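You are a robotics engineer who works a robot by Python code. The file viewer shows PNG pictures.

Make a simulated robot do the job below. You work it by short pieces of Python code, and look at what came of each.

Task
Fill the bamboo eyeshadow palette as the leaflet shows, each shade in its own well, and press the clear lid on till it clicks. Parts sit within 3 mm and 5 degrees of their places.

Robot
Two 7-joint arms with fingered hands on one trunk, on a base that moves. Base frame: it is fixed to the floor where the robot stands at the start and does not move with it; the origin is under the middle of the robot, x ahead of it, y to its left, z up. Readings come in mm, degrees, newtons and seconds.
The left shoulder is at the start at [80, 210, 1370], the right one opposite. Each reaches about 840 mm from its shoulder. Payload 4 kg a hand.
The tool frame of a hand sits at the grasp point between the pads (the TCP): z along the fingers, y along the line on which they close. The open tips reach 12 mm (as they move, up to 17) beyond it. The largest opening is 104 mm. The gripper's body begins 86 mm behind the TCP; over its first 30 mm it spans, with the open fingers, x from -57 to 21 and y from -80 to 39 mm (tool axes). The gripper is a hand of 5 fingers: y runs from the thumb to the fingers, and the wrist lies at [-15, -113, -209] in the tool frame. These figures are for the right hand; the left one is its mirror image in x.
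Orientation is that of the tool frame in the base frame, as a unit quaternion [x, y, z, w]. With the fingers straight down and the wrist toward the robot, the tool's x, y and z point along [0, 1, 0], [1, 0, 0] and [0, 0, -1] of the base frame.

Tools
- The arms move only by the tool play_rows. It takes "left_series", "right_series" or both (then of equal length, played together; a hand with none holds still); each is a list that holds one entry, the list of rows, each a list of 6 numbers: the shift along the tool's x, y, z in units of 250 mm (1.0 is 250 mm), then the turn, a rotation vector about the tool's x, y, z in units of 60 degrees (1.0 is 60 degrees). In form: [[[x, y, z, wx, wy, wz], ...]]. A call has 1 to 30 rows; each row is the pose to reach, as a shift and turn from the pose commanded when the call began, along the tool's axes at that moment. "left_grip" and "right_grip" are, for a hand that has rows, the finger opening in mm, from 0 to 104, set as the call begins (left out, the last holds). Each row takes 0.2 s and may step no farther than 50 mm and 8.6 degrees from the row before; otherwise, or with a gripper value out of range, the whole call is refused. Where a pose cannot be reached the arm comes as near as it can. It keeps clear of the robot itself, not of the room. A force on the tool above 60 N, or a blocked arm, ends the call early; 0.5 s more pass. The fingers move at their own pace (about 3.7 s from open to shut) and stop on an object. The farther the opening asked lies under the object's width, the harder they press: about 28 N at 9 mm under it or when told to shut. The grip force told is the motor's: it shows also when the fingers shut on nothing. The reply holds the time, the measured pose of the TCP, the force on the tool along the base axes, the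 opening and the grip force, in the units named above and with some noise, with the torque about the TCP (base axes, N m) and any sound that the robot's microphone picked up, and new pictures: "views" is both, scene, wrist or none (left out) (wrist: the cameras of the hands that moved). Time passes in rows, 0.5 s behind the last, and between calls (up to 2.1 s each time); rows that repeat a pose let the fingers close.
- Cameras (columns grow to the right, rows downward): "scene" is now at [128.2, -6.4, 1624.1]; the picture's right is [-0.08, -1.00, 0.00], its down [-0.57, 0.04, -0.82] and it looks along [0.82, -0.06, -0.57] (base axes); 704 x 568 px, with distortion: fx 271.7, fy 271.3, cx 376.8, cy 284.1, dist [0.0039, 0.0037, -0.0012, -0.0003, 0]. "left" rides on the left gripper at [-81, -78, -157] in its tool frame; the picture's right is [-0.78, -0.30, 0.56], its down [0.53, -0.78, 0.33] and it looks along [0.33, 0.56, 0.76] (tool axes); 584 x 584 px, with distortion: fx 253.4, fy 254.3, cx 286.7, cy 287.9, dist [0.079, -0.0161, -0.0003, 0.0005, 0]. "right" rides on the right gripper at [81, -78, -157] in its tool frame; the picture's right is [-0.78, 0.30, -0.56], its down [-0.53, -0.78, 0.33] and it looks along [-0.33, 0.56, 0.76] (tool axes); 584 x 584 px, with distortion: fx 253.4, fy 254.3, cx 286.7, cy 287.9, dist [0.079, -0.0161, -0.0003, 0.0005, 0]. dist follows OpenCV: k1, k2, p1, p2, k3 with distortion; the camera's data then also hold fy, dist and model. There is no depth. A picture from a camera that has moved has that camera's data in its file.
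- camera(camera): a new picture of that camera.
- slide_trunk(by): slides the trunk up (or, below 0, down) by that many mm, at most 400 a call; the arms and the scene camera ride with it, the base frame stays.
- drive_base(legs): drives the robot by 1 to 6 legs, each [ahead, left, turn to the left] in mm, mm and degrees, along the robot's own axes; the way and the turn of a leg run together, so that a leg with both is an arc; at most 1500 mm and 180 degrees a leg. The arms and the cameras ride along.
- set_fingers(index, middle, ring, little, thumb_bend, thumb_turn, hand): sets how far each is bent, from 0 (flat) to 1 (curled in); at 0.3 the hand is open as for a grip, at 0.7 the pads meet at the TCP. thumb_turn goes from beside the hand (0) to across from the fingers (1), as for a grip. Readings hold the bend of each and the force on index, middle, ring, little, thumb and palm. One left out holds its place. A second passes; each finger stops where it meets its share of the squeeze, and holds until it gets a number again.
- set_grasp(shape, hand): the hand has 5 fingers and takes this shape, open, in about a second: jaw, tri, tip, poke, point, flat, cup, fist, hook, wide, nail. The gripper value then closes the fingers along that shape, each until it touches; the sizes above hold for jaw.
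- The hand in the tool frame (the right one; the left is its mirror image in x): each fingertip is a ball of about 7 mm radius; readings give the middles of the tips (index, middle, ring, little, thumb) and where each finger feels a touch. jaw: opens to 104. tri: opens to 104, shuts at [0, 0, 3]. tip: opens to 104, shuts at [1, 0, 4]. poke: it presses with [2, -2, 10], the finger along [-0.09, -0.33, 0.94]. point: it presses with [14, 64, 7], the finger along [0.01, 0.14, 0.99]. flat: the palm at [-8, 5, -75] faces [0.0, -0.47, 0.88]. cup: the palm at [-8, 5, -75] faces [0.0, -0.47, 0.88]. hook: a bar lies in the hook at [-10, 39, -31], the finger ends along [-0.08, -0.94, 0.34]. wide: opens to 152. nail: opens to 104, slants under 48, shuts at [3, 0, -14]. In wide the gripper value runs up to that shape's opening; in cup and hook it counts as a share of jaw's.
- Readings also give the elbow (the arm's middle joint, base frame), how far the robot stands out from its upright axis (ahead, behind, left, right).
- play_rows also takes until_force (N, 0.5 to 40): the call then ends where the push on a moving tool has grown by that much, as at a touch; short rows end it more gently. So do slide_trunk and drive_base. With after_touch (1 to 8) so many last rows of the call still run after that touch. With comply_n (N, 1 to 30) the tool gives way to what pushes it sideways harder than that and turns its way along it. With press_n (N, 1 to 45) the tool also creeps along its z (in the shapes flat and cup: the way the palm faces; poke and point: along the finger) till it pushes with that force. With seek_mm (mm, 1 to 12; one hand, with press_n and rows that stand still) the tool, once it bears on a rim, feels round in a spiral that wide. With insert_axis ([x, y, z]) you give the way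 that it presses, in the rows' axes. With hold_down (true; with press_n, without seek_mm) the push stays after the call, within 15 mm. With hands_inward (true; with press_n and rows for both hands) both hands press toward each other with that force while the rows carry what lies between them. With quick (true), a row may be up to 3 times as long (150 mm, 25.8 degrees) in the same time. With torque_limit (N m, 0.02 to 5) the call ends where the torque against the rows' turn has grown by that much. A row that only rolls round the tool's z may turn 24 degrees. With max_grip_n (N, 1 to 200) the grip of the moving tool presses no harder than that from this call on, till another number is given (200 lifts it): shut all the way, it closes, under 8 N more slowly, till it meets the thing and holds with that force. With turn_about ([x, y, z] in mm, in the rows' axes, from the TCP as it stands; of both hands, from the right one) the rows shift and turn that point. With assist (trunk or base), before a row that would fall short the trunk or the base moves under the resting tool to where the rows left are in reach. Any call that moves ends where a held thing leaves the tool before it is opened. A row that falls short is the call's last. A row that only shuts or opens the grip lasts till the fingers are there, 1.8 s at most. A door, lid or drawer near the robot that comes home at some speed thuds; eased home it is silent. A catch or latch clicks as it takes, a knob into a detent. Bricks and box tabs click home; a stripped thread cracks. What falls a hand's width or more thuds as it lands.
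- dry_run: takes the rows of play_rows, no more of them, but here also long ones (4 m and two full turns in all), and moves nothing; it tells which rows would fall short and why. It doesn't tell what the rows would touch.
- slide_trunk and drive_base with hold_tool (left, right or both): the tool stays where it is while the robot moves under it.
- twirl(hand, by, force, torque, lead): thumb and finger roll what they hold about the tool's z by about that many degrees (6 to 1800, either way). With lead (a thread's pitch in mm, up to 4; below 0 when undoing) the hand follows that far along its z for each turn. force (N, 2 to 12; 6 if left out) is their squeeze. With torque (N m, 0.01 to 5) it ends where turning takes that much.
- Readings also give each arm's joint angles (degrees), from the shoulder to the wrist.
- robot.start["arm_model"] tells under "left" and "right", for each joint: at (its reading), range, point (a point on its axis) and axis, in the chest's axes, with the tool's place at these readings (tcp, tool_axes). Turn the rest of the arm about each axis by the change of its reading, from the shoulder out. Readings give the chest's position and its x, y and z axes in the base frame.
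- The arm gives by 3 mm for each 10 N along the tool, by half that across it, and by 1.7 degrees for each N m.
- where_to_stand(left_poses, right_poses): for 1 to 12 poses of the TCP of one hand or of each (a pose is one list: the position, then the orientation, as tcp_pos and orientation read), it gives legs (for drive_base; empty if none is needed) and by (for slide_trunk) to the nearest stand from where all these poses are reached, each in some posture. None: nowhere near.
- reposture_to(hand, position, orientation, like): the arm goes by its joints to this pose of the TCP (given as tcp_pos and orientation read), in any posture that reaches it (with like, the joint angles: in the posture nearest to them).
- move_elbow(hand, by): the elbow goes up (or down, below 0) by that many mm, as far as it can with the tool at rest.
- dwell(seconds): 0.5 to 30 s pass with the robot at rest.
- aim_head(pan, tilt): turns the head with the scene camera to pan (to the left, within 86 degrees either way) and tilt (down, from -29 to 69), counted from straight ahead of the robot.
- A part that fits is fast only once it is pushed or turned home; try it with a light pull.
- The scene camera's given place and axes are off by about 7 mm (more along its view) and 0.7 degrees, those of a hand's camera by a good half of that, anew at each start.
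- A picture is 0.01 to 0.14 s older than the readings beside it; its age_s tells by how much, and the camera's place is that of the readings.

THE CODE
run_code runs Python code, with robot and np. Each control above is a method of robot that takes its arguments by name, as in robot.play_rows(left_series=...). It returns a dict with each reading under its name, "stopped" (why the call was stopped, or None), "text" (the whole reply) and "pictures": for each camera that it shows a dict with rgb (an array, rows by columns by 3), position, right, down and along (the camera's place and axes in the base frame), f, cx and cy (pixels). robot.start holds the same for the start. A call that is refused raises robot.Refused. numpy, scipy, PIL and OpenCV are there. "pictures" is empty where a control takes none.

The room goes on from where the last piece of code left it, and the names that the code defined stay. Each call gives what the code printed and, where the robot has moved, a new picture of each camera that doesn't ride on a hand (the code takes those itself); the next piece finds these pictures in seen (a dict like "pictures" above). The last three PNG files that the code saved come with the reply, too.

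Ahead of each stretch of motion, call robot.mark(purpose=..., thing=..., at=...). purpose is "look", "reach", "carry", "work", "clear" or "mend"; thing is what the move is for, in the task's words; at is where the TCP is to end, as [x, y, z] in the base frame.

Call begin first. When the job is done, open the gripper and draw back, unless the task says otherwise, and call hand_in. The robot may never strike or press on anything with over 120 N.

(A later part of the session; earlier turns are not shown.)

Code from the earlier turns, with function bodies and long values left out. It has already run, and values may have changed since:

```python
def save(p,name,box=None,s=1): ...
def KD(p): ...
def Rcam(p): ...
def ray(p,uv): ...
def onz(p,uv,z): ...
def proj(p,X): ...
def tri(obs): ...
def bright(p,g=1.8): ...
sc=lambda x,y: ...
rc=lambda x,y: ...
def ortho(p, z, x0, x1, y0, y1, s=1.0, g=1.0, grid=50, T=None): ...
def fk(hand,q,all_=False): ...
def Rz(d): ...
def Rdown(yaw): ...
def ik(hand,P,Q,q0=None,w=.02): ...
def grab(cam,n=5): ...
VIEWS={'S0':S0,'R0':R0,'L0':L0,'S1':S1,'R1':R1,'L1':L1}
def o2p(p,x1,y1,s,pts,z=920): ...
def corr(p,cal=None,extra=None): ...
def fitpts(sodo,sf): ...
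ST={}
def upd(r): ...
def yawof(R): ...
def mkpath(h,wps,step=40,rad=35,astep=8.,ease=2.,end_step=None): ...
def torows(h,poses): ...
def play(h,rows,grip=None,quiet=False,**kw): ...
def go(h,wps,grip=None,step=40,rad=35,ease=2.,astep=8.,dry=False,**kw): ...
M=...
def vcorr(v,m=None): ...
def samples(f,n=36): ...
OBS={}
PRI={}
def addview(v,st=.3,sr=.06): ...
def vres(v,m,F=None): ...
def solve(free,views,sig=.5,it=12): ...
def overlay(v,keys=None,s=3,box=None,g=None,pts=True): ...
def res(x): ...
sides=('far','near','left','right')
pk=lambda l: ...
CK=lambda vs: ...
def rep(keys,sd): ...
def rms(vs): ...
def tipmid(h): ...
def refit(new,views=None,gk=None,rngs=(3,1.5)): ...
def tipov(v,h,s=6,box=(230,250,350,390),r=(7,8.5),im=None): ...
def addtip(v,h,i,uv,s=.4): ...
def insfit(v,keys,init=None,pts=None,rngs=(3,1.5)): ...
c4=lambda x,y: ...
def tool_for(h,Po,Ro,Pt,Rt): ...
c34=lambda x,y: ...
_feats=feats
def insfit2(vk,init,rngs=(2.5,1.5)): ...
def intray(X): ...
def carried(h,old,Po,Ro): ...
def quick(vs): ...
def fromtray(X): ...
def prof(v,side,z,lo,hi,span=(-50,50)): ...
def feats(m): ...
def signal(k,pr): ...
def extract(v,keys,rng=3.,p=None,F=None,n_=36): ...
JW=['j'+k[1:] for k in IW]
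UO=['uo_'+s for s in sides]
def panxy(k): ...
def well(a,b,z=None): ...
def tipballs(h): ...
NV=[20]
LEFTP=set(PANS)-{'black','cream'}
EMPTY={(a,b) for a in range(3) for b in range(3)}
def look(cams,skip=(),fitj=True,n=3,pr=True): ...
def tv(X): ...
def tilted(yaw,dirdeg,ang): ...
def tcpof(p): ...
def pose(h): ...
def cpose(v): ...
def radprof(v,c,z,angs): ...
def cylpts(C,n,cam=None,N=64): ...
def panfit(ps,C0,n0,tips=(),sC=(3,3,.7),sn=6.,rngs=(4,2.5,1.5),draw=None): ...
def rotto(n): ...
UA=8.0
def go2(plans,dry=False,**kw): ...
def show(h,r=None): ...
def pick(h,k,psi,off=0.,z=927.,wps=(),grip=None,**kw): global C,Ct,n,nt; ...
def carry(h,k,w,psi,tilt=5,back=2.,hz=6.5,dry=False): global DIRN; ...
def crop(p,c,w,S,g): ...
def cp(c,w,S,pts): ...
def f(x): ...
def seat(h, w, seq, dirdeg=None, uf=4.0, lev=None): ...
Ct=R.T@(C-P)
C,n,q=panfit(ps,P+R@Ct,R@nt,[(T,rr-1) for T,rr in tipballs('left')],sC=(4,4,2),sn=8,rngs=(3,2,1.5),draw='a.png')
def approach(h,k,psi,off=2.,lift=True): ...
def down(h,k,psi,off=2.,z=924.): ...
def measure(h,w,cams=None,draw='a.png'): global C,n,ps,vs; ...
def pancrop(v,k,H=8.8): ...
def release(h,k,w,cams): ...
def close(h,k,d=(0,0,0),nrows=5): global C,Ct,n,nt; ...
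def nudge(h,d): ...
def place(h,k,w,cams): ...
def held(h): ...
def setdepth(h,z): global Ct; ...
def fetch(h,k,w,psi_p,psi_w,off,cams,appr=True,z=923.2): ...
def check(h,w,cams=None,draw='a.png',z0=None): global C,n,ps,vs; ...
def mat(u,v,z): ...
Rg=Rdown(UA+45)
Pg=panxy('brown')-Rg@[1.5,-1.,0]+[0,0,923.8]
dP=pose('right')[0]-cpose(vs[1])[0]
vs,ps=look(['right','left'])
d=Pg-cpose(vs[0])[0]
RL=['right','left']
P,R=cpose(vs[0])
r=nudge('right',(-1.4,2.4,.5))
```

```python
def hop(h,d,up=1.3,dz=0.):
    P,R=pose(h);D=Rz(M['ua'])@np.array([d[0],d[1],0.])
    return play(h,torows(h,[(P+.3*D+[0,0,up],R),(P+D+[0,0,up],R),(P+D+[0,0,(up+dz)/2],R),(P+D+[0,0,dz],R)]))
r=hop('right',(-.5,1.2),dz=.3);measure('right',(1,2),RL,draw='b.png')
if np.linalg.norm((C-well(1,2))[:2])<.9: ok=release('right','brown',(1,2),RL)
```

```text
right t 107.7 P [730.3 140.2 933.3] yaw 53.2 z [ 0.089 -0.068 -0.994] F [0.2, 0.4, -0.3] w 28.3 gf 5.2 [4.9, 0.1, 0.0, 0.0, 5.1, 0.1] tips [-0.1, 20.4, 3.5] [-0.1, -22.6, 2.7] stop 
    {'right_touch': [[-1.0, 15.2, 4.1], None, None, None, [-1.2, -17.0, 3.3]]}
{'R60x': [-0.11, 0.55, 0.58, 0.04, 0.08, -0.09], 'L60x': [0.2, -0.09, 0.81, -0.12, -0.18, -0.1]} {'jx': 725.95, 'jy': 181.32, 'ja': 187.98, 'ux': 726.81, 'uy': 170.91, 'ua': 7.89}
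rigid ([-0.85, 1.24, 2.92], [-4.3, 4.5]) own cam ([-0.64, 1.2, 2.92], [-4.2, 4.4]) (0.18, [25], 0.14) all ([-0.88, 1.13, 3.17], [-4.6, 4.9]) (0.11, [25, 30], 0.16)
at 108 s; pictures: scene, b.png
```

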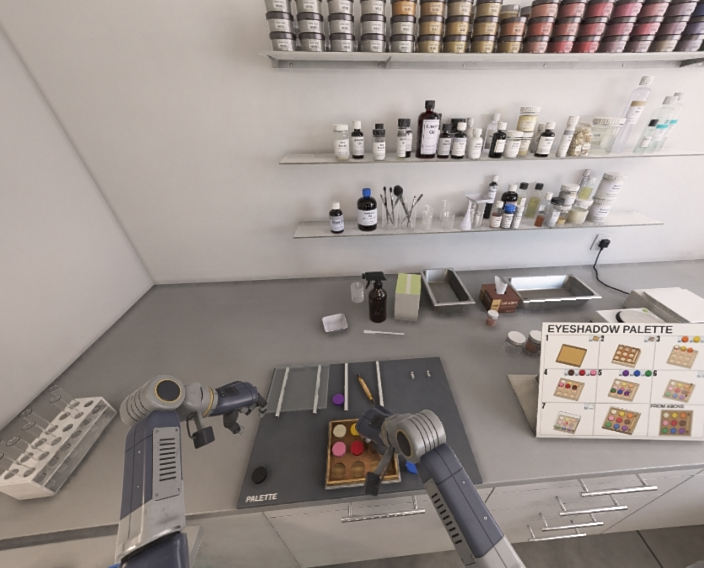

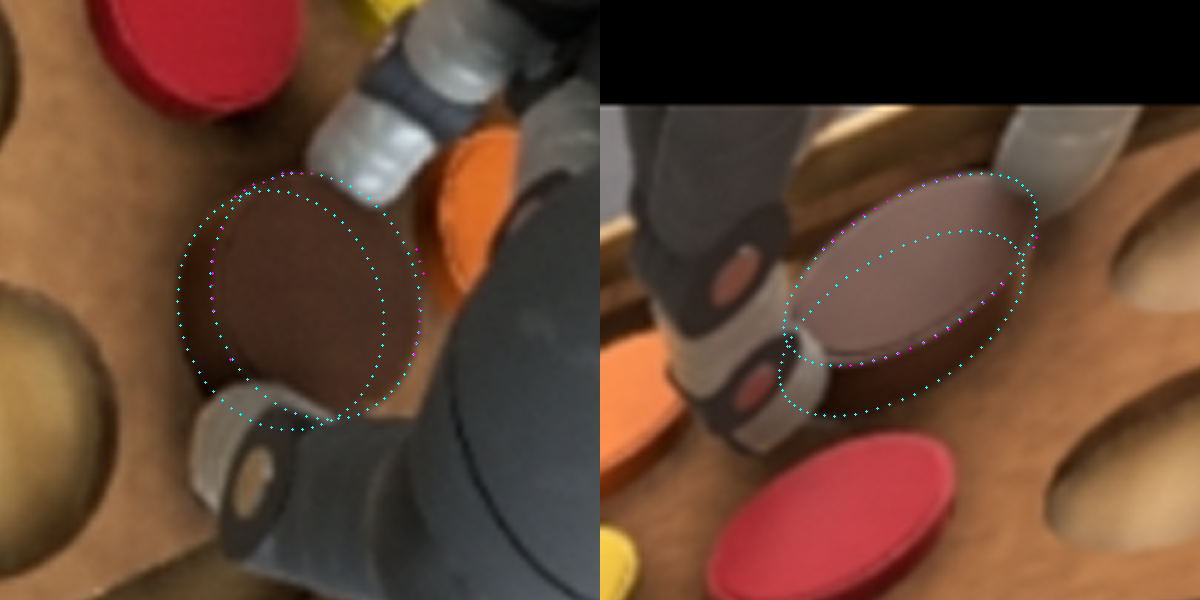

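```python
def nudge(h,d):
    P,R=pose(h);D=Rz(M['ua'])@np.array(d,float)
    return play(h,torows(h,[(P+D*[1,1,.3],R),(P+D,R)]))
r=nudge('right',(.9,-1.15,-.7));measure('right',(1,2),RL,draw='b.png')
if np.linalg.norm((C-well(1,2))[:2])<.9: ok=release('right','brown',(1,2),RL)
```

```text
right t 108.4 P [731.2 139.4 931.3] yaw 53.1 z [ 0.088 -0.069 -0.994] F [-0.6, 0.9, 0.1] w 28.3 gf 4.9 [6.1, 0.0, 0.0, 0.0, 5.3, 0.0] tips [-0.1, 20.4, 3.5] [-0.1, -22.6, 2.7] stop 
    {'right_touch': [[-0.2, 16.3, 5.2], None, None, None, [-1.2, -17.0, 3.4]]}
{'R61x': [0.06, -0.19, 1.47, 0.09, 0.04, -0.08], 'L61x': [0.33, -0.11, 0.68, -0.11, -0.18, -0.08]} {'jx': 726.0, 'jy': 181.4, 'ja': 187.97, 'ux': 726.8, 'uy': 170.96, 'ua': 7.87}
rigid ([-0.0, -0.4, 1.93], [-4.3, 4.5]) own cam ([0.15, -0.4, 1.93], [-4.2, 4.4]) (0.13, [28], 0.18) all ([-0.14, -0.44, 2.32], [-4.5, 4.8]) (0.1, [29, 30], 0.16)
right t 109.5 P [731.2 139.3 931.2] yaw 53.1 z [ 0.088 -0.07  -0.994] F [-0.1, -0.4, 2.4] w 33.1 gf 0.0 [0.7, 0.1, 0.0, 0.1, 0.3, 0.0] tips [-0.1, 22.3, 3.9] [0.2, -25.4, 3.1] stop 
    {'right_touch': [[2.5, 24.1, 11.6], None, None, None, [3.2, -28.5, 12.3]]}
{'R62x': [0.29, 0.01, 1.43, 0.1, 0.01, -0.08], 'L62x': [0.26, -0.08, 0.76, -0.11, -0.18, -0.1]} {'jx': 725.96, 'jy': 181.5, 'ja': 187.96, 'ux': 726.75, 'uy': 171.0, 'ua': 7.87}
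seen [-0.27 -0.54 -2.82] tilt [-0.   2.1] (0.12, [36, 35], 0.02)
seated True
at 110 s; pictures: scene, b.png, c.png
```

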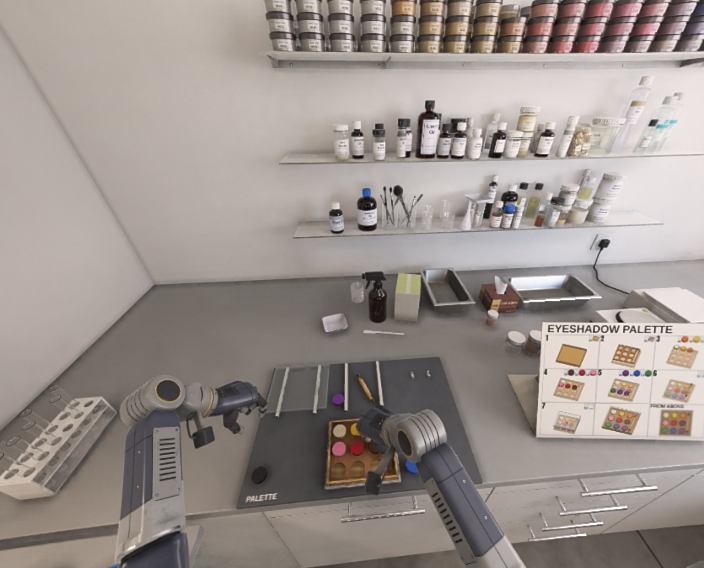

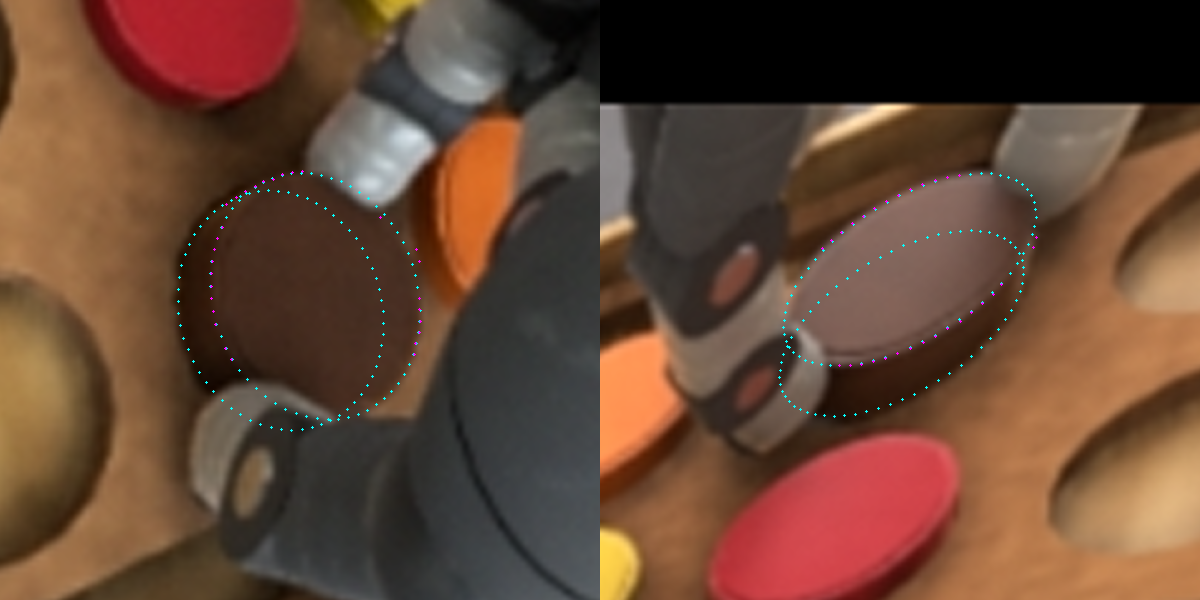

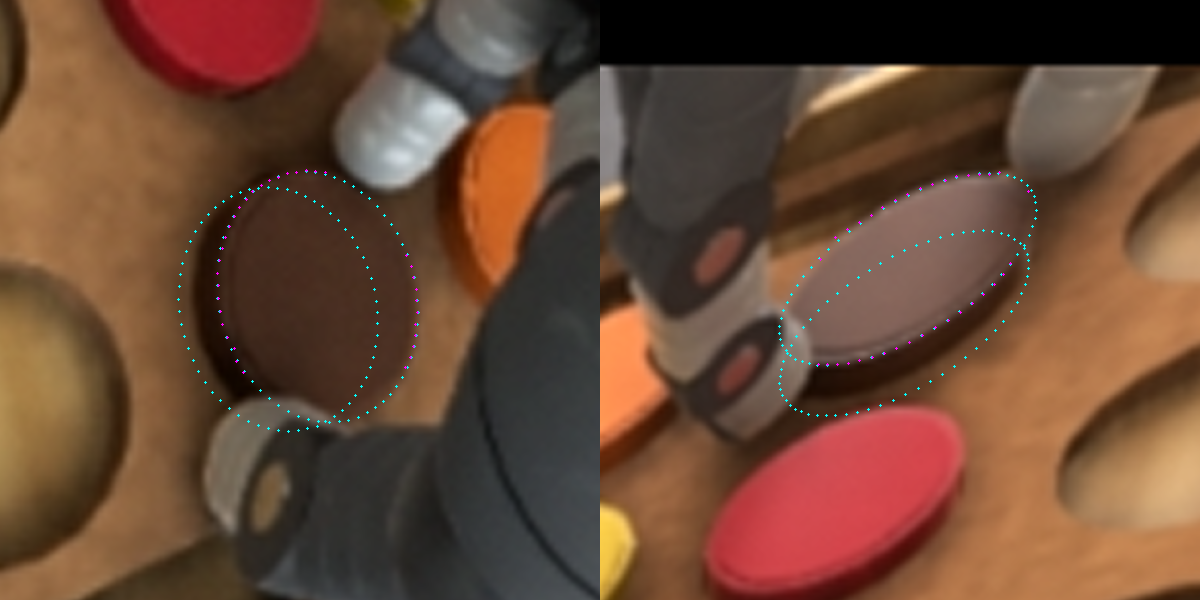

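```python
_f2=feats
def feats(m):
    F=_f2(m);m2=dict(m,tx=m['ux'],ty=m['uy'],ta=m['ua'],tU=66.1,tV=76.1);m2.pop('ix');m2.pop('jx')
    for k,f in _feats(m2).items():
        if k[:2]=='to':F['ui'+k[2:]]=f[:-2]+(-1,'near')
    return F
UI=['ui_'+s for s in sides];JS=['js_'+s for s in sides]
def look(cams,skip=(),fitj=True,n=3,pr=True,sj=.35):
    vs=[]
    for c in cams:
        v='%s%dx'%(c[0].upper(),NV[0]);VIEWS[v]=grab(c,n);addview(v,.6,.1);vs.append(v)
    NV[0]+=1
    ks=pk(sorted(LEFTP))+['jw%d%d'%(2-a,2-b) for a,b in EMPTY if (a,b) not in skip]+UO+UI+JS
    g=['jx','jy','ja','ux','uy','ua'] if fitj else []
    for k in g:PRI[k]=(M[k],sj if k[1]!='a' else sj/2)
    for rng in(2.5,1.5):
        for v in vs:OBS[v]=extract(v,ks,rng)
        solve(['e_%s%d'%(v,i) for v in vs for i in range(6)]+g,vs,it=6)
    for k in g:PRI.pop(k)
    if pr:print({v:[round(float(M['e_%s%d'%(v,i)]),2) for i in range(6)] for v in vs},{k:round(float(M[k]),2) for k in g})
    return vs,[vcorr(v) for v in vs]
for v in('R12','L30x'):
    print(v,{k:round(float(np.median(e)),2) for k,e in (OBS.update({v+'_':OBS[v]}),OBS.update({v:extract(v,JS+JW[:3],1.5)}),vres(v,dict(M,**({'jx':724.8,'jy':180.09,'ja':187.94} if v=='R12' else {'jx':725.07,'jy':180.98,'ja':188.06}))),OBS.update({v:OBS[v+'_']}))[2].items()})
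def fetch(h,k,w,psi_p,psi_w,off,cams,appr=True,z=924.):
    if appr:
        r=approach(h,k,psi_p,off)
        if r['stopped']:return False
    look(cams)
    d=down(h,k,psi_p,off,z=z)
    if ST['stopped'] or np.abs(d).max()>3.5:return False
    close(h,k,d*[.8,.8,.8])
    if not held(h):print('check grip');return False
    r=carry(h,k,w,psi_w,tilt=5,back=.5,hz=6)
    measure(h,w,cams,draw='b.png');P,R=cpose(vs[0])
    return not r['stopped'] and np.linalg.norm(C-(P+R@Ct))<1.8 and held(h)
def place(h,k,w,cams,zend=2.):
    e=tv(C-well(*w));P,R=pose(h);D=Rz(M['ua'])@np.array([-e[0],-e[1],zend-e[2]])
    r=play(h,torows(h,[(P+D*[.8,.8,.2],R),(P+D*[1,1,.55],R),(P+D*[1,1,.85],R),(P+D,R)]))
    measure(h,w,cams,draw='b.png');e=C-well(*w)
    if np.linalg.norm(e[:2])<.9 and e[2]<3: return release(h,k,w,cams)
    print('off');return False
ok=fetch('right','green',(2,0),40,45,4.,RL);print(ok)
save(overlay(vs[0],None,3,(130,130,450,480),g=2),'c.png')
```

```text
R12 {}
L30x {'js_right': 0.1, 'jw00': -0.07, 'jw01': 0.27, 'jw02': -0.07}
right t 111.6 P [787.  -22.2 947.5] yaw 48.4 z [-0.001  0.008 -1.   ] F [1.3, -0.5, 0.1] w 34.8 gf 0.0 [0.0, 0.0, 0.0, 0.1, 0.0, 0.0] tips [0.4, 24.1, 4.0] [0.2, -25.4, 3.1] stop 
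{'R63x': [0.03, -0.19, -0.28, 0.08, 0.0, -0.04], 'L63x': [0.32, -1.15, 0.85, -0.04, -0.23, -0.09]} {'jx': 725.9, 'jy': 181.22, 'ja': 187.94, 'ux': 726.94, 'uy': 170.21, 'ua': 8.01}
right t 113.1 P [783.5 -25.1 925.8] yaw 47.9 z [-0.001 -0.005 -1.   ] F [0.4, 0.5, 0.7] w 40.1 gf 0.0 [0.0, 0.0, 0.1, 0.0, 0.0, 0.0] tips [0.1, 27.8, 4.2] [0.0, -28.7, 3.5] stop 
to go [ 0.86  1.51 -1.73]
right t 114.6 P [783.2 -22.9 924.3] yaw 48.0 z [-0.002 -0.004 -1.   ] F [-0.1, 0.4, -0.3] w 28.2 gf 5.1 [4.8, 0.0, 0.0, 0.0, 4.8, 0.1] tips [0.2, 20.7, 4.1] [-0.1, -21.3, 3.3] stop 
    {'left_mean force': [-0.07, 0.06, -0.37], 'right_mean force': [-0.18, 0.14, 0.17], 'right_touch': [[0.6, 15.9, 3.9], None, None, None, [0.3, -14.8, 3.4]]}
in tool [ 4.26  0.31 15.07] [0.1 0.1] (0.1, [38], 0.16) moved [-0.06  0.4 ]
right t 117.4 P [680.9 217.2 937.1] yaw 52.8 z [ 0.074 -0.05  -0.996] F [0.0, -0.6, -0.2] w 26.4 gf 5.2 [4.9, 0.0, 0.1, 0.1, 4.8, 0.1] tips [1.1, 20.7, 4.0] [-0.6, -22.1, 2.9] stop 
    {'right_touch': [[0.8, 15.3, 5.3], None, None, None, [-0.3, -15.7, 2.5]]}
err [ 2.07  0.77 -0.44]
{'R67x': [-0.68, 0.46, 1.84, -0.06, -0.08, -0.08], 'L67x': [0.07, -0.16, 1.04, -0.2, -0.1, -0.02]} {'jx': 726.2, 'jy': 180.75, 'ja': 188.07, 'ux': 726.86, 'uy': 170.58, 'ua': 8.05}
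rigid ([2.04, 0.95, 7.55], [-3.9, 3.6]) own cam ([2.09, 0.04, 7.55], [-4.2, 3.6]) (0.14, [30], 0.15) all ([2.08, 0.08, 7.45], [-4.5, 3.6]) (0.12, [29, 29], 0.14)
True
at 117 s; pictures: scene, a.png, b.png, c.png
```

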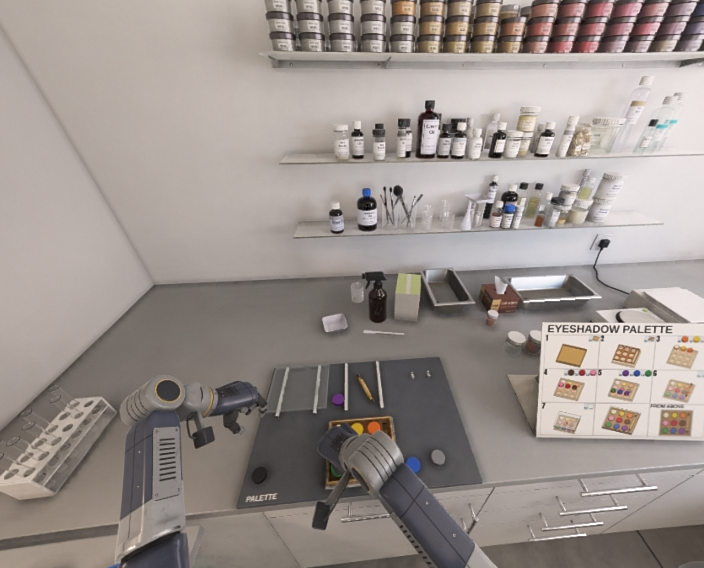

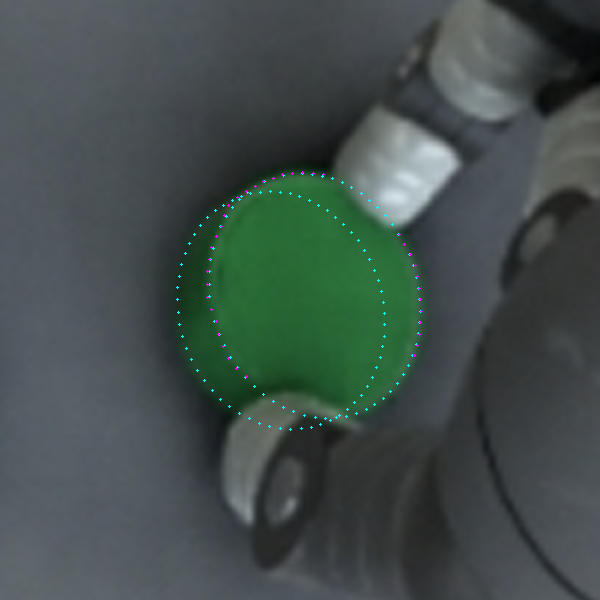

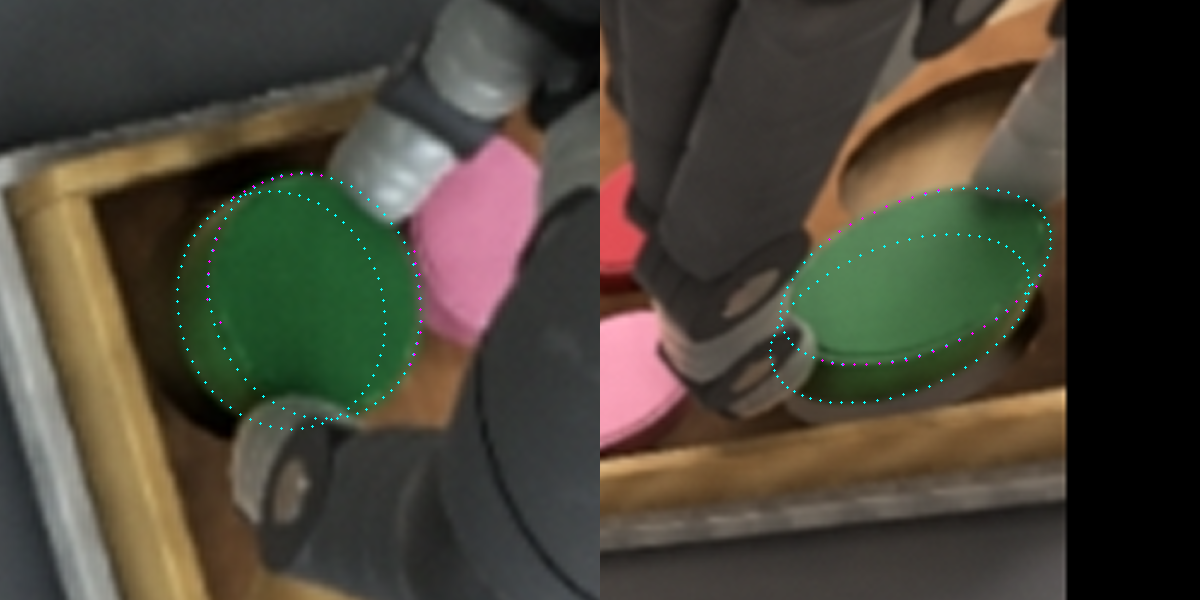

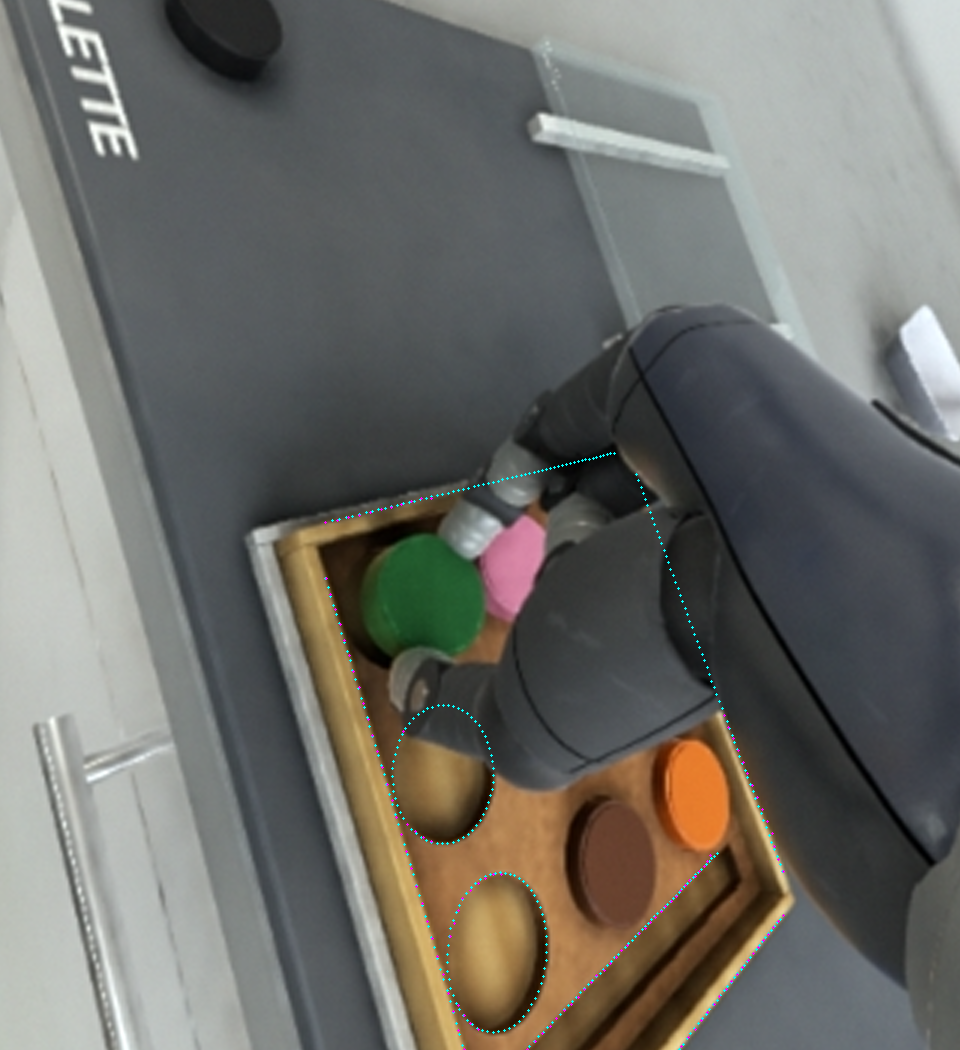

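```python
ok=place('right','green',(2,0),RL,zend=1.4)
```

```text
right t 118.7 P [678.1 216.6 931.5] yaw 52.7 z [ 0.075 -0.051 -0.996] F [0.4, -0.9, 1.1] w 27.1 gf 4.9 [5.0, 0.0, 0.0, 0.0, 6.0, 0.0] tips [0.5, 19.9, 3.7] [-1.1, -21.1, 3.2] stop 
    {'right_touch': [[0.4, 16.3, 3.5], None, None, None, [0.2, -17.1, 5.1]]}
{'R68x': [-0.42, -0.2, 1.2, -0.06, -0.07, -0.06], 'L68x': [0.06, 0.02, 1.01, -0.21, -0.12, -0.04]} {'jx': 726.21, 'jy': 180.72, 'ja': 188.04, 'ux': 726.84, 'uy': 170.61, 'ua': 8.04}
rigid ([-0.63, 0.09, 1.32], [-3.9, 3.7]) own cam ([-0.35, -0.45, 1.32], [-4.2, 3.8]) (0.15, [37], 0.13) all ([-0.38, -0.41, 1.49], [-4.7, 3.7]) (0.11, [37, 27], 0.06)
right t 120.8 P [678.  216.5 931.6] yaw 52.8 z [ 0.075 -0.051 -0.996] F [2.3, -0.1, 2.3] w 33.4 gf 0.0 [1.1, 0.0, 0.1, 0.0, 3.7, 0.1] tips [0.7, 24.3, 3.7] [-1.6, -23.9, 3.6] stop 
    {'right_touch': [[3.0, 32.4, 5.0], None, None, None, [3.2, -29.8, 8.2]]}
{'R69x': [-0.22, -0.1, 1.14, -0.02, -0.06, -0.09], 'L69x': [0.3, -0.25, 0.66, -0.19, -0.15, -0.05]} {'jx': 726.01, 'jy': 180.63, 'ja': 188.11, 'ux': 726.64, 'uy': 170.63, 'ua': 8.07}
seen [-0.27  0.24 -2.43] tilt [-0.1  0.1] (0.09, [48, 37], 0.16)
seated True
at 121 s; pictures: scene, b.png, c.png
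```

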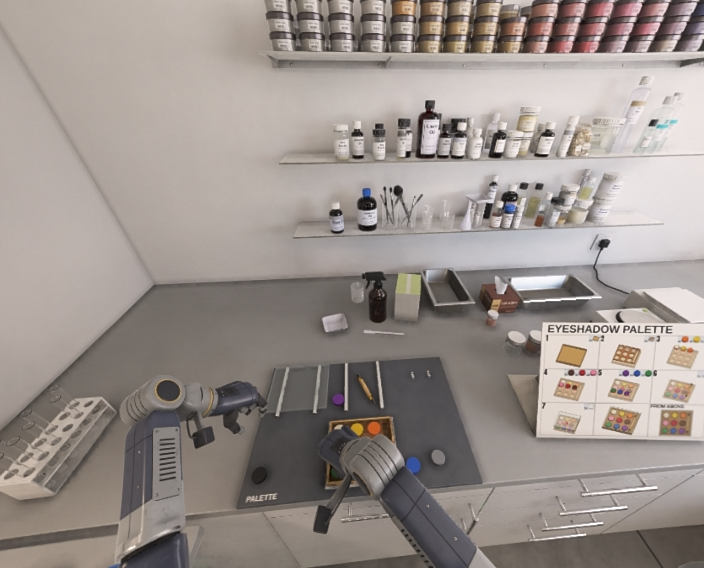

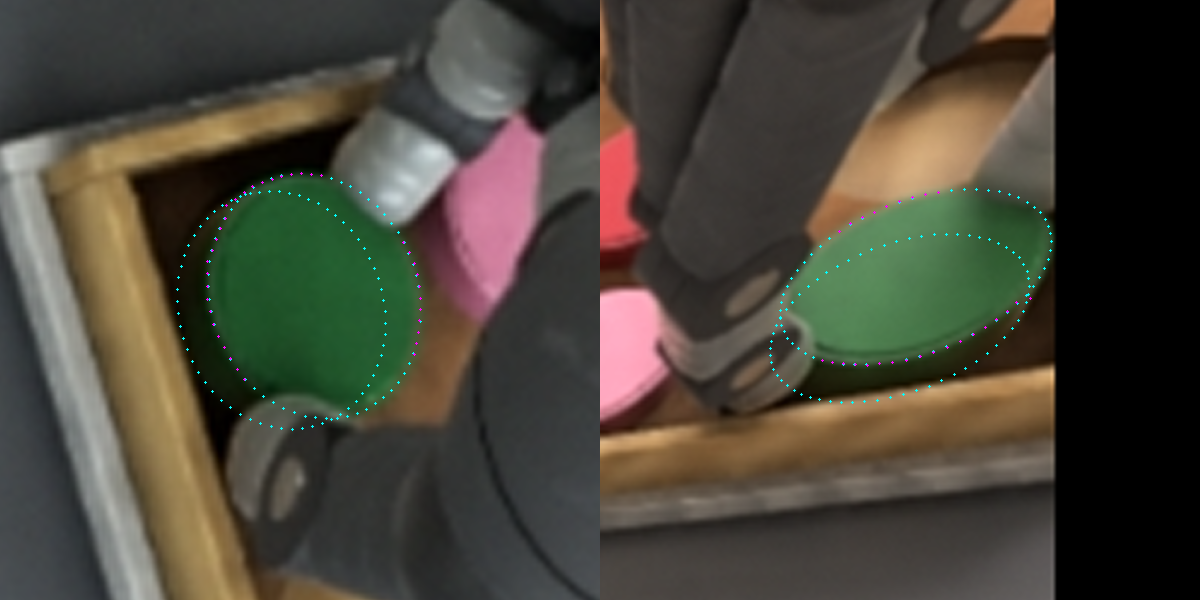

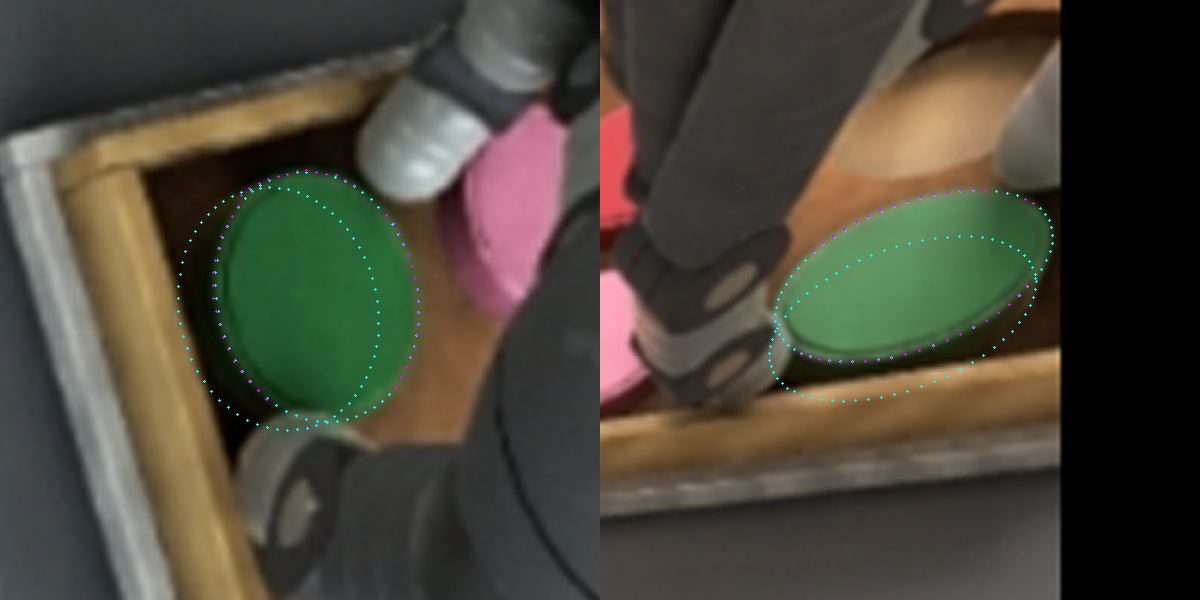

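```python
def approach(h,k,psi,off=2.):
    P,R=pose(h);Rg=Rdown(UA+psi);Pg=panxy(k)-Rg@[off,-1.2,0]+[0,0,924];a=-R[:,0]*[1,1,0]
    robot.mark(purpose='reach',thing=k+' eyeshadow pan',at=Pg.round().tolist())
    poses=[(P+1.5*a+[0,0,2.],R)]+[(p+1.5*a,Q) for p,Q in mkpath(h,[(P+[0,0,36],R),(Pg+[0,0,24]-1.5*a,Rg)],rad=20,step=40,ease=2.5)]
    return play(h,torows(h,poses))
ok=fetch('right','blue',(2,1),32,61,2.5,RL);print(ok)
if ok: ok=place('right','blue',(2,1),RL,zend=1.6)
```

```text
right t 123.1 P [698.4  45.7 950.4] yaw 39.9 z [-0.003 -0.001 -1.   ] F [0.3, 0.7, -0.1] w 33.2 gf 0.1 [0.0, 0.1, 0.0, 0.0, 0.1, 0.1] tips [0.7, 24.3, 3.7] [-0.4, -24.8, 2.8] stop 
{'R70x': [0.61, -0.25, 0.67, 0.07, 0.14, -0.09], 'L70x': [0.76, -0.99, 0.64, -0.09, -0.19, -0.06]} {'jx': 725.26, 'jy': 180.51, 'ja': 188.0, 'ux': 726.08, 'uy': 170.11, 'ua': 8.06}
right t 124.3 P [700.8  45.  923.1] yaw 39.9 z [-0.003 -0.001 -1.   ] F [0.2, -0.3, 2.0] w 38.8 gf 0.1 [1.9, 0.1, 0.0, 0.1, 0.0, 0.0] tips [0.3, 26.0, 3.9] [0.2, -28.4, 3.1] stop 
    {'right_touch': [[2.5, 28.3, 11.7], None, None, None, None]}
to go [-1.03  0.72  0.46]
right t 125.8 P [701.3  46.5 922.9] yaw 39.9 z [-0.002 -0.    -1.   ] F [0.0, 1.3, 3.4] w 24.5 gf 5.3 [7.4, 0.0, 0.0, 0.0, 4.7, 0.0] tips [-0.5, 20.1, 4.0] [-0.6, -22.2, 3.9] stop 
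    {'left_mean force': [0.1, -0.09, 0.06], 'right_mean force': [0.96, 0.56, 2.08], 'right_touch': [[1.5, 18.5, 7.5], None, None, None, [1.2, -15.9, 2.7]]}
in tool [ 3.95  0.1  13.87] [ 0.3 -0.2] (0.11, [38], 0.17) moved [1.21 1.89]
check grip
False
at 126 s; pictures: scene, a.png
```

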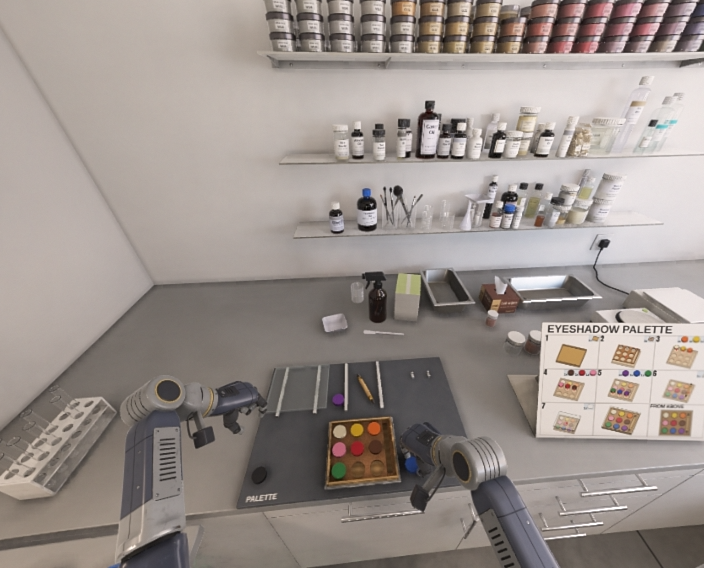

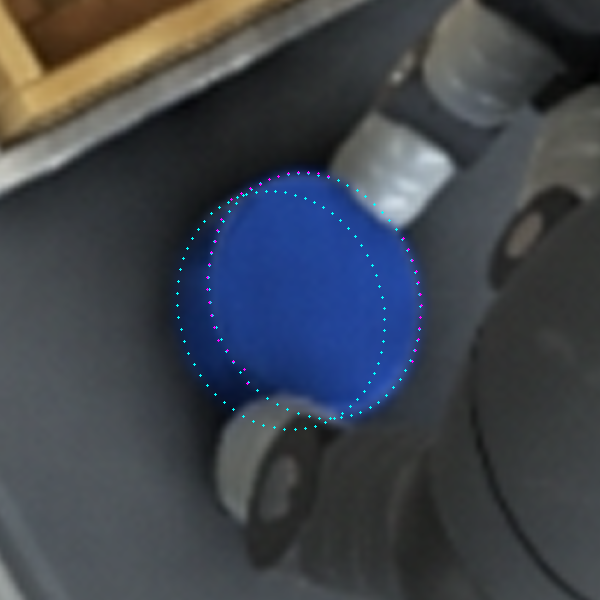

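```python
r=carry('right','blue',(2,1),61,tilt=5,back=.5,hz=6.5);measure('right',(2,1),RL);P,R=cpose(vs[0])
if not r['stopped'] and np.linalg.norm(C-(P+R@Ct))<1.8 and held('right'): ok=place('right','blue',(2,1),RL,zend=2.2)
```

```text
right t 128.1 P [684.5 172.3 937.2] yaw 69.2 z [ 0.08  -0.031 -0.996] F [0.0, -0.2, -0.1] w 23.9 gf 3.2 [4.0, 0.0, 0.0, 0.0, 4.1, 0.1] tips [-0.3, 19.9, 4.4] [-0.6, -22.2, 3.9] stop 
    {'right_touch': [[0.9, 16.7, 5.2], None, None, None, [1.6, -15.8, 3.3]]}
err [-0.19 -0.81  0.41]
{'R74x': [-0.09, -0.14, 1.24, 0.03, 0.03, -0.06], 'L74x': [0.3, -0.46, 0.96, -0.16, -0.12, -0.03]} {'jx': 725.25, 'jy': 180.43, 'ja': 188.12, 'ux': 726.03, 'uy': 170.19, 'ua': 8.12}
rigid ([-0.04, -1.0, 8.1], [-4.6, 2.4]) own cam ([-0.23, -0.95, 8.1], [-4.9, 2.6]) (0.08, [38], 0.14) all ([0.23, -0.86, 7.51], [-5.2, 3.1]) (0.07, [38, 9], 0.18)
right t 129.3 P [683.9 173.2 933. ] yaw 69.1 z [ 0.083 -0.028 -0.996] F [1.4, -0.1, 3.0] w 24.0 gf 3.6 [6.9, 0.1, 0.0, 0.1, 4.6, 0.0] tips [0.4, 20.1, 3.2] [-0.6, -22.2, 3.9] stop 
    {'right_touch': [[2.5, 18.1, 8.4], None, None, None, [1.9, -16.9, 4.0]]}
{'R75x': [-0.59, -0.4, 0.63, 0.01, 0.09, -0.06], 'L75x': [0.31, -0.45, 0.95, -0.18, -0.11, -0.0]} {'jx': 725.27, 'jy': 180.42, 'ja': 188.15, 'ux': 726.08, 'uy': 170.22, 'ua': 8.14}
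rigid ([-1.1, -0.19, 3.19], [-4.8, 2.2]) own cam ([-1.38, -0.24, 3.19], [-4.7, 2.3]) (0.06, [40], 0.12) all ([-0.83, -0.1, 2.46], [-4.9, 2.5]) (0.07, [41, 9], 0.18)
right t 131.0 P [684.2 173.1 932.7] yaw 69.2 z [ 0.082 -0.03  -0.996] F [0.2, 0.6, 1.5] w 32.0 gf 3.0 [2.1, 0.0, 0.0, 0.1, 2.0, 0.0] tips [1.1, 21.1, 4.1] [1.4, -21.7, 3.2] stop 
    {'right_touch': [[2.1, 15.9, 7.9], None, None, None, [1.5, -17.1, 7.6]]}
{'R76x': [-1.16, -0.02, 0.57, 0.04, 0.12, -0.04], 'L76x': [0.28, -0.38, 0.94, -0.21, -0.1, 0.01]} {'jx': 725.39, 'jy': 180.39, 'ja': 188.21, 'ux': 726.17, 'uy': 170.12, 'ua': 8.17}
seen [-0.69 -0.19 -2.49] tilt [0.  0.4] (0.07, [41, 13], 0.18)
seated True
at 131 s; pictures: scene, a.png, b.png, c.png
```

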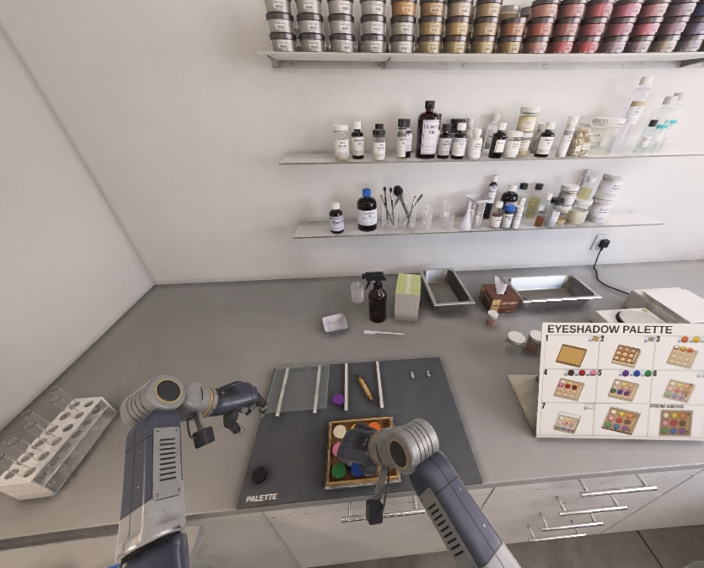

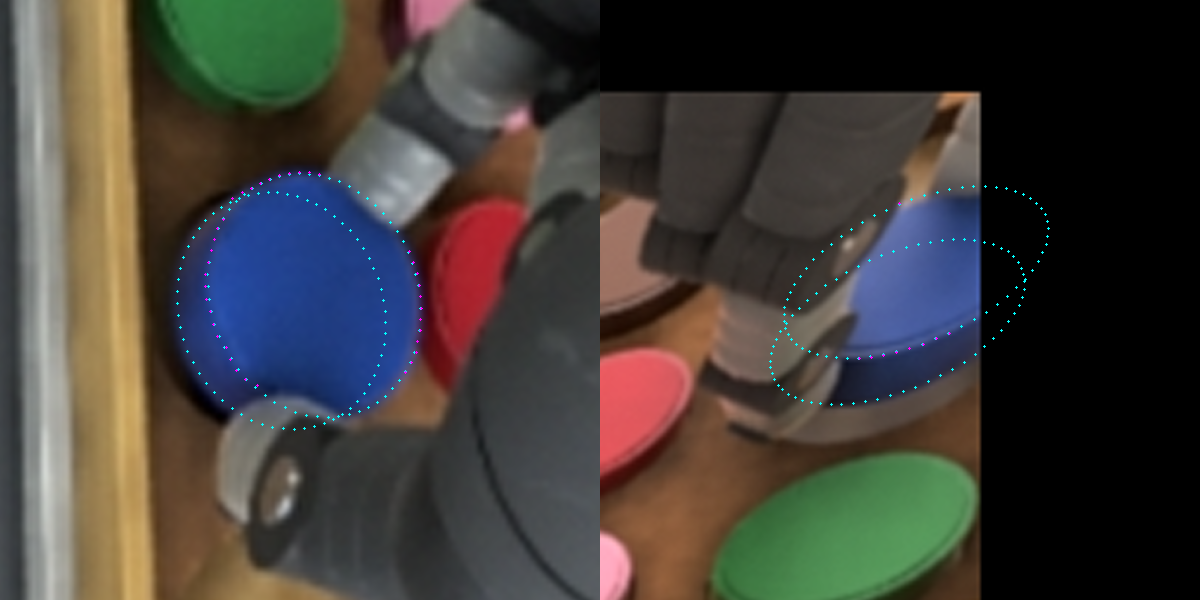

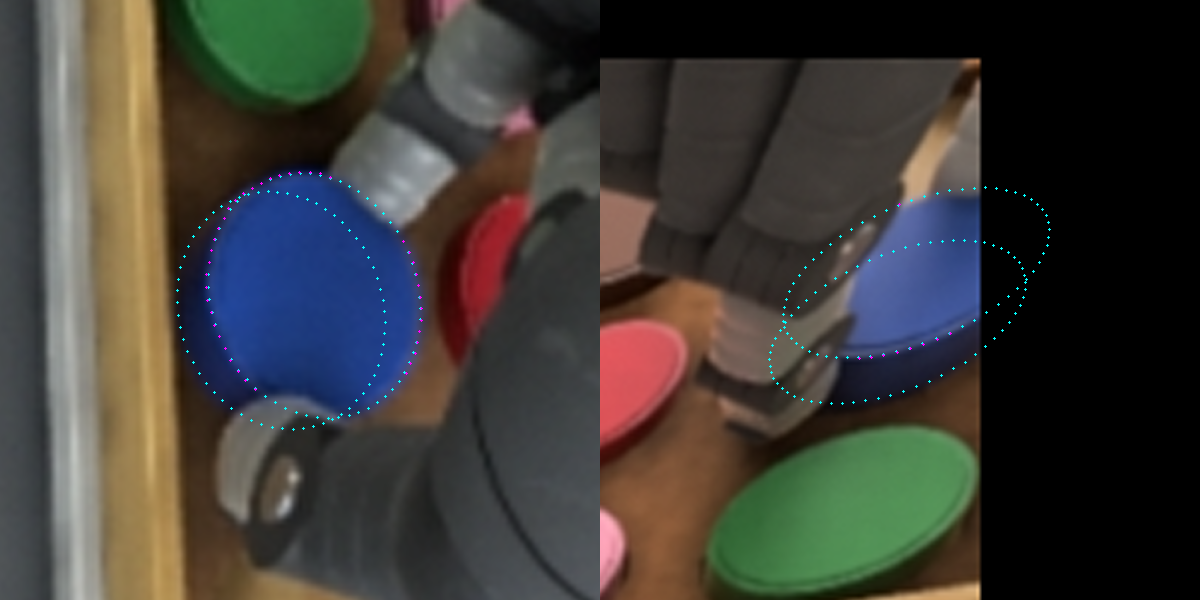

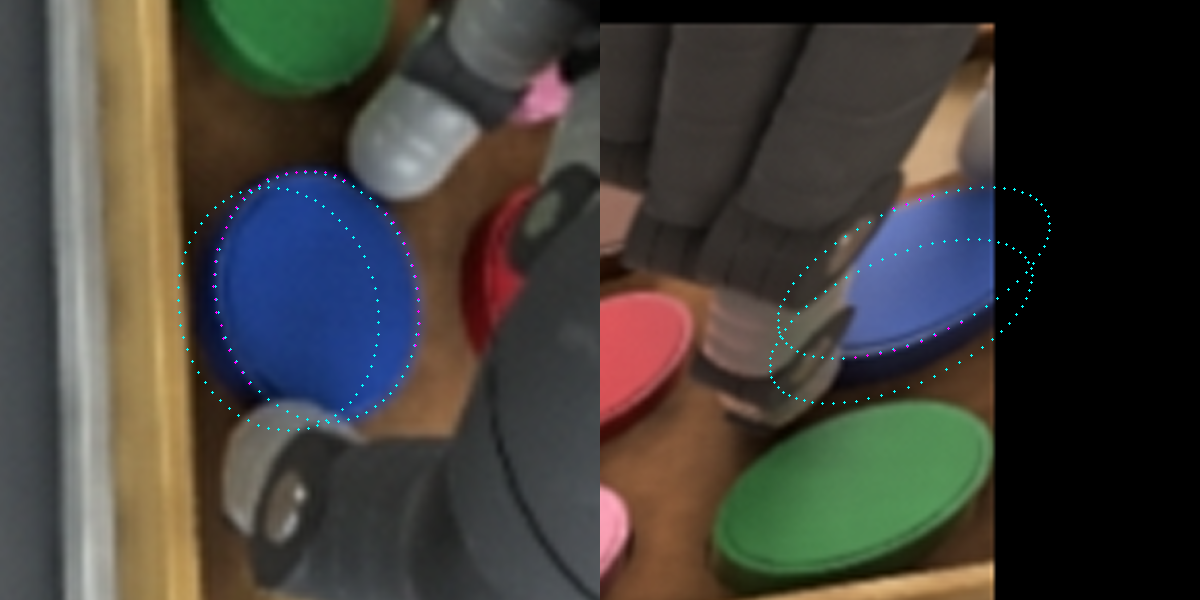

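```python
robot.mark(purpose='clear',thing='blue eyeshadow pan',at=pose('right')[0].round().tolist())
r=play('right',[[0]*6],grip=38)
if r['right_finger_force']<1:
    ok=fetch('right','purple',(2,2),3,61,2.,RL,z=924.3);print(ok)
    if ok: ok=place('right','purple',(2,2),RL,zend=2.2)
```

```text
right t 132.3 P [684.2 173.  932.6] yaw 69.2 z [ 0.082 -0.03  -0.996] F [0.5, -0.7, 0.8] w 36.2 gf 0.1 [0.5, 0.1, 0.0, 0.0, 0.5, 0.0] tips [1.3, 22.3, 4.4] [-0.2, -23.8, 2.6] stop 
    {'left_mean force': [0.15, 0.17, 0.03], 'right_mean force': [0.15, -0.02, 1.25], 'right_touch': [[3.9, 25.5, 12.4], None, None, None, [4.0, -27.0, 12.2]]}
right t 135.1 P [853.2 248.2 946.2] yaw 11.1 z [-0.001 -0.001 -1.   ] F [0.2, 0.3, 0.5] w 39.7 gf 0.0 [0.0, 0.1, 0.0, 0.1, 0.1, 0.1] tips [0.1, 25.2, 3.7] [0.5, -26.1, 3.0] stop 
{'R77x': [0.46, -0.09, 0.72, -0.21, 0.0, 0.1], 'L77x': [0.25, -0.32, 0.77, -0.15, -0.15, -0.03]} {'jx': 725.05, 'jy': 180.16, 'ja': 188.23, 'ux': 725.74, 'uy': 170.25, 'ua': 8.12}
right t 137.1 P [854.8 250.  925.1] yaw 11.1 z [ 0.001  0.001 -1.   ] F [0.4, -0.4, -0.5] w 41.4 gf 0.0 [0.1, 0.0, 0.1, 0.0, 0.1, 0.0] tips [-0.9, 27.1, 4.8] [0.1, -28.0, 3.2] stop 
to go [ 0.41 -1.36 -0.38]
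right t 138.6 P [853.4 247.1 923.3] yaw 11.1 z [ 0.002 -0.    -1.   ] F [-0.1, -0.5, 0.5] w 29.4 gf 4.5 [3.6, 0.0, 0.0, 0.0, 3.7, 0.0] tips [-0.4, 20.9, 3.5] [0.6, -21.9, 2.6] stop 
    {'left_mean force': [-0.13, -0.09, 0.13], 'right_mean force': [-0.02, 0.05, 0.0], 'right_touch': [[0.8, 15.3, 4.5], None, None, None, [0.9, -15.8, 2.5]]}
in tool [ 2.05  0.2  15.2 ] [0.3 0.3] (0.11, [35], 0.25) moved [0.76 0.6 ]
right t 141.7 P [689.1 129.3 936.5] yaw 68.6 z [ 0.083 -0.034 -0.996] F [-0.6, -0.5, -0.9] w 27.2 gf 5.3 [4.1, 0.0, 0.0, 0.0, 4.0, 0.0] tips [-0.4, 20.9, 3.5] [0.6, -21.9, 2.6] stop 
    {'right_touch': [[-0.4, 15.6, 4.4], None, None, None, [1.9, -16.6, 2.8]]}
err [ 0.25 -0.45 -0.94]
{'R81x': [-0.64, -0.13, 1.31, 0.14, 0.01, -0.02], 'L81x': [0.0, 0.03, 0.94, -0.21, -0.09, -0.04]} {'jx': 725.05, 'jy': 179.91, 'ja': 188.19, 'ux': 725.57, 'uy': 170.45, 'ua': 8.08}
rigid ([0.11, -0.2, 6.44], [-4.5, 2.8]) own cam ([0.16, -0.7, 6.45], [-4.7, 3.3]) (0.06, [33], 0.2) all ([0.15, -0.74, 6.47], [-4.7, 3.6]) (0.07, [33], 0.19)
True
right t 142.6 P [688.6 131.3 934.8] yaw 68.6 z [ 0.081 -0.034 -0.996] F [-0.1, -0.2, -0.3] w 27.2 gf 4.8 [4.1, 0.1, 0.0, 0.0, 4.1, 0.0] tips [-0.4, 20.9, 3.5] [0.6, -21.9, 2.6] stop 
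    {'right_touch': [[0.4, 15.8, 3.5], None, None, None, [1.0, -16.1, 3.0]]}
{'R82x': [-0.33, -0.27, 0.61, 0.11, 0.0, -0.04], 'L82x': [-0.07, 0.3, 0.9, -0.22, -0.09, -0.03]} {'jx': 724.92, 'jy': 179.83, 'ja': 188.14, 'ux': 725.5, 'uy': 170.6, 'ua': 8.09}
rigid ([0.38, 1.59, 4.01], [-4.4, 2.9]) own cam ([0.46, 1.03, 4.01], [-4.5, 3.7]) (0.09, [36], 0.21) all ([0.44, 0.97, 4.06], [-4.5, 4.2]) (0.09, [35], 0.21)
off
at 143 s; pictures: scene, a.png, b.png
```

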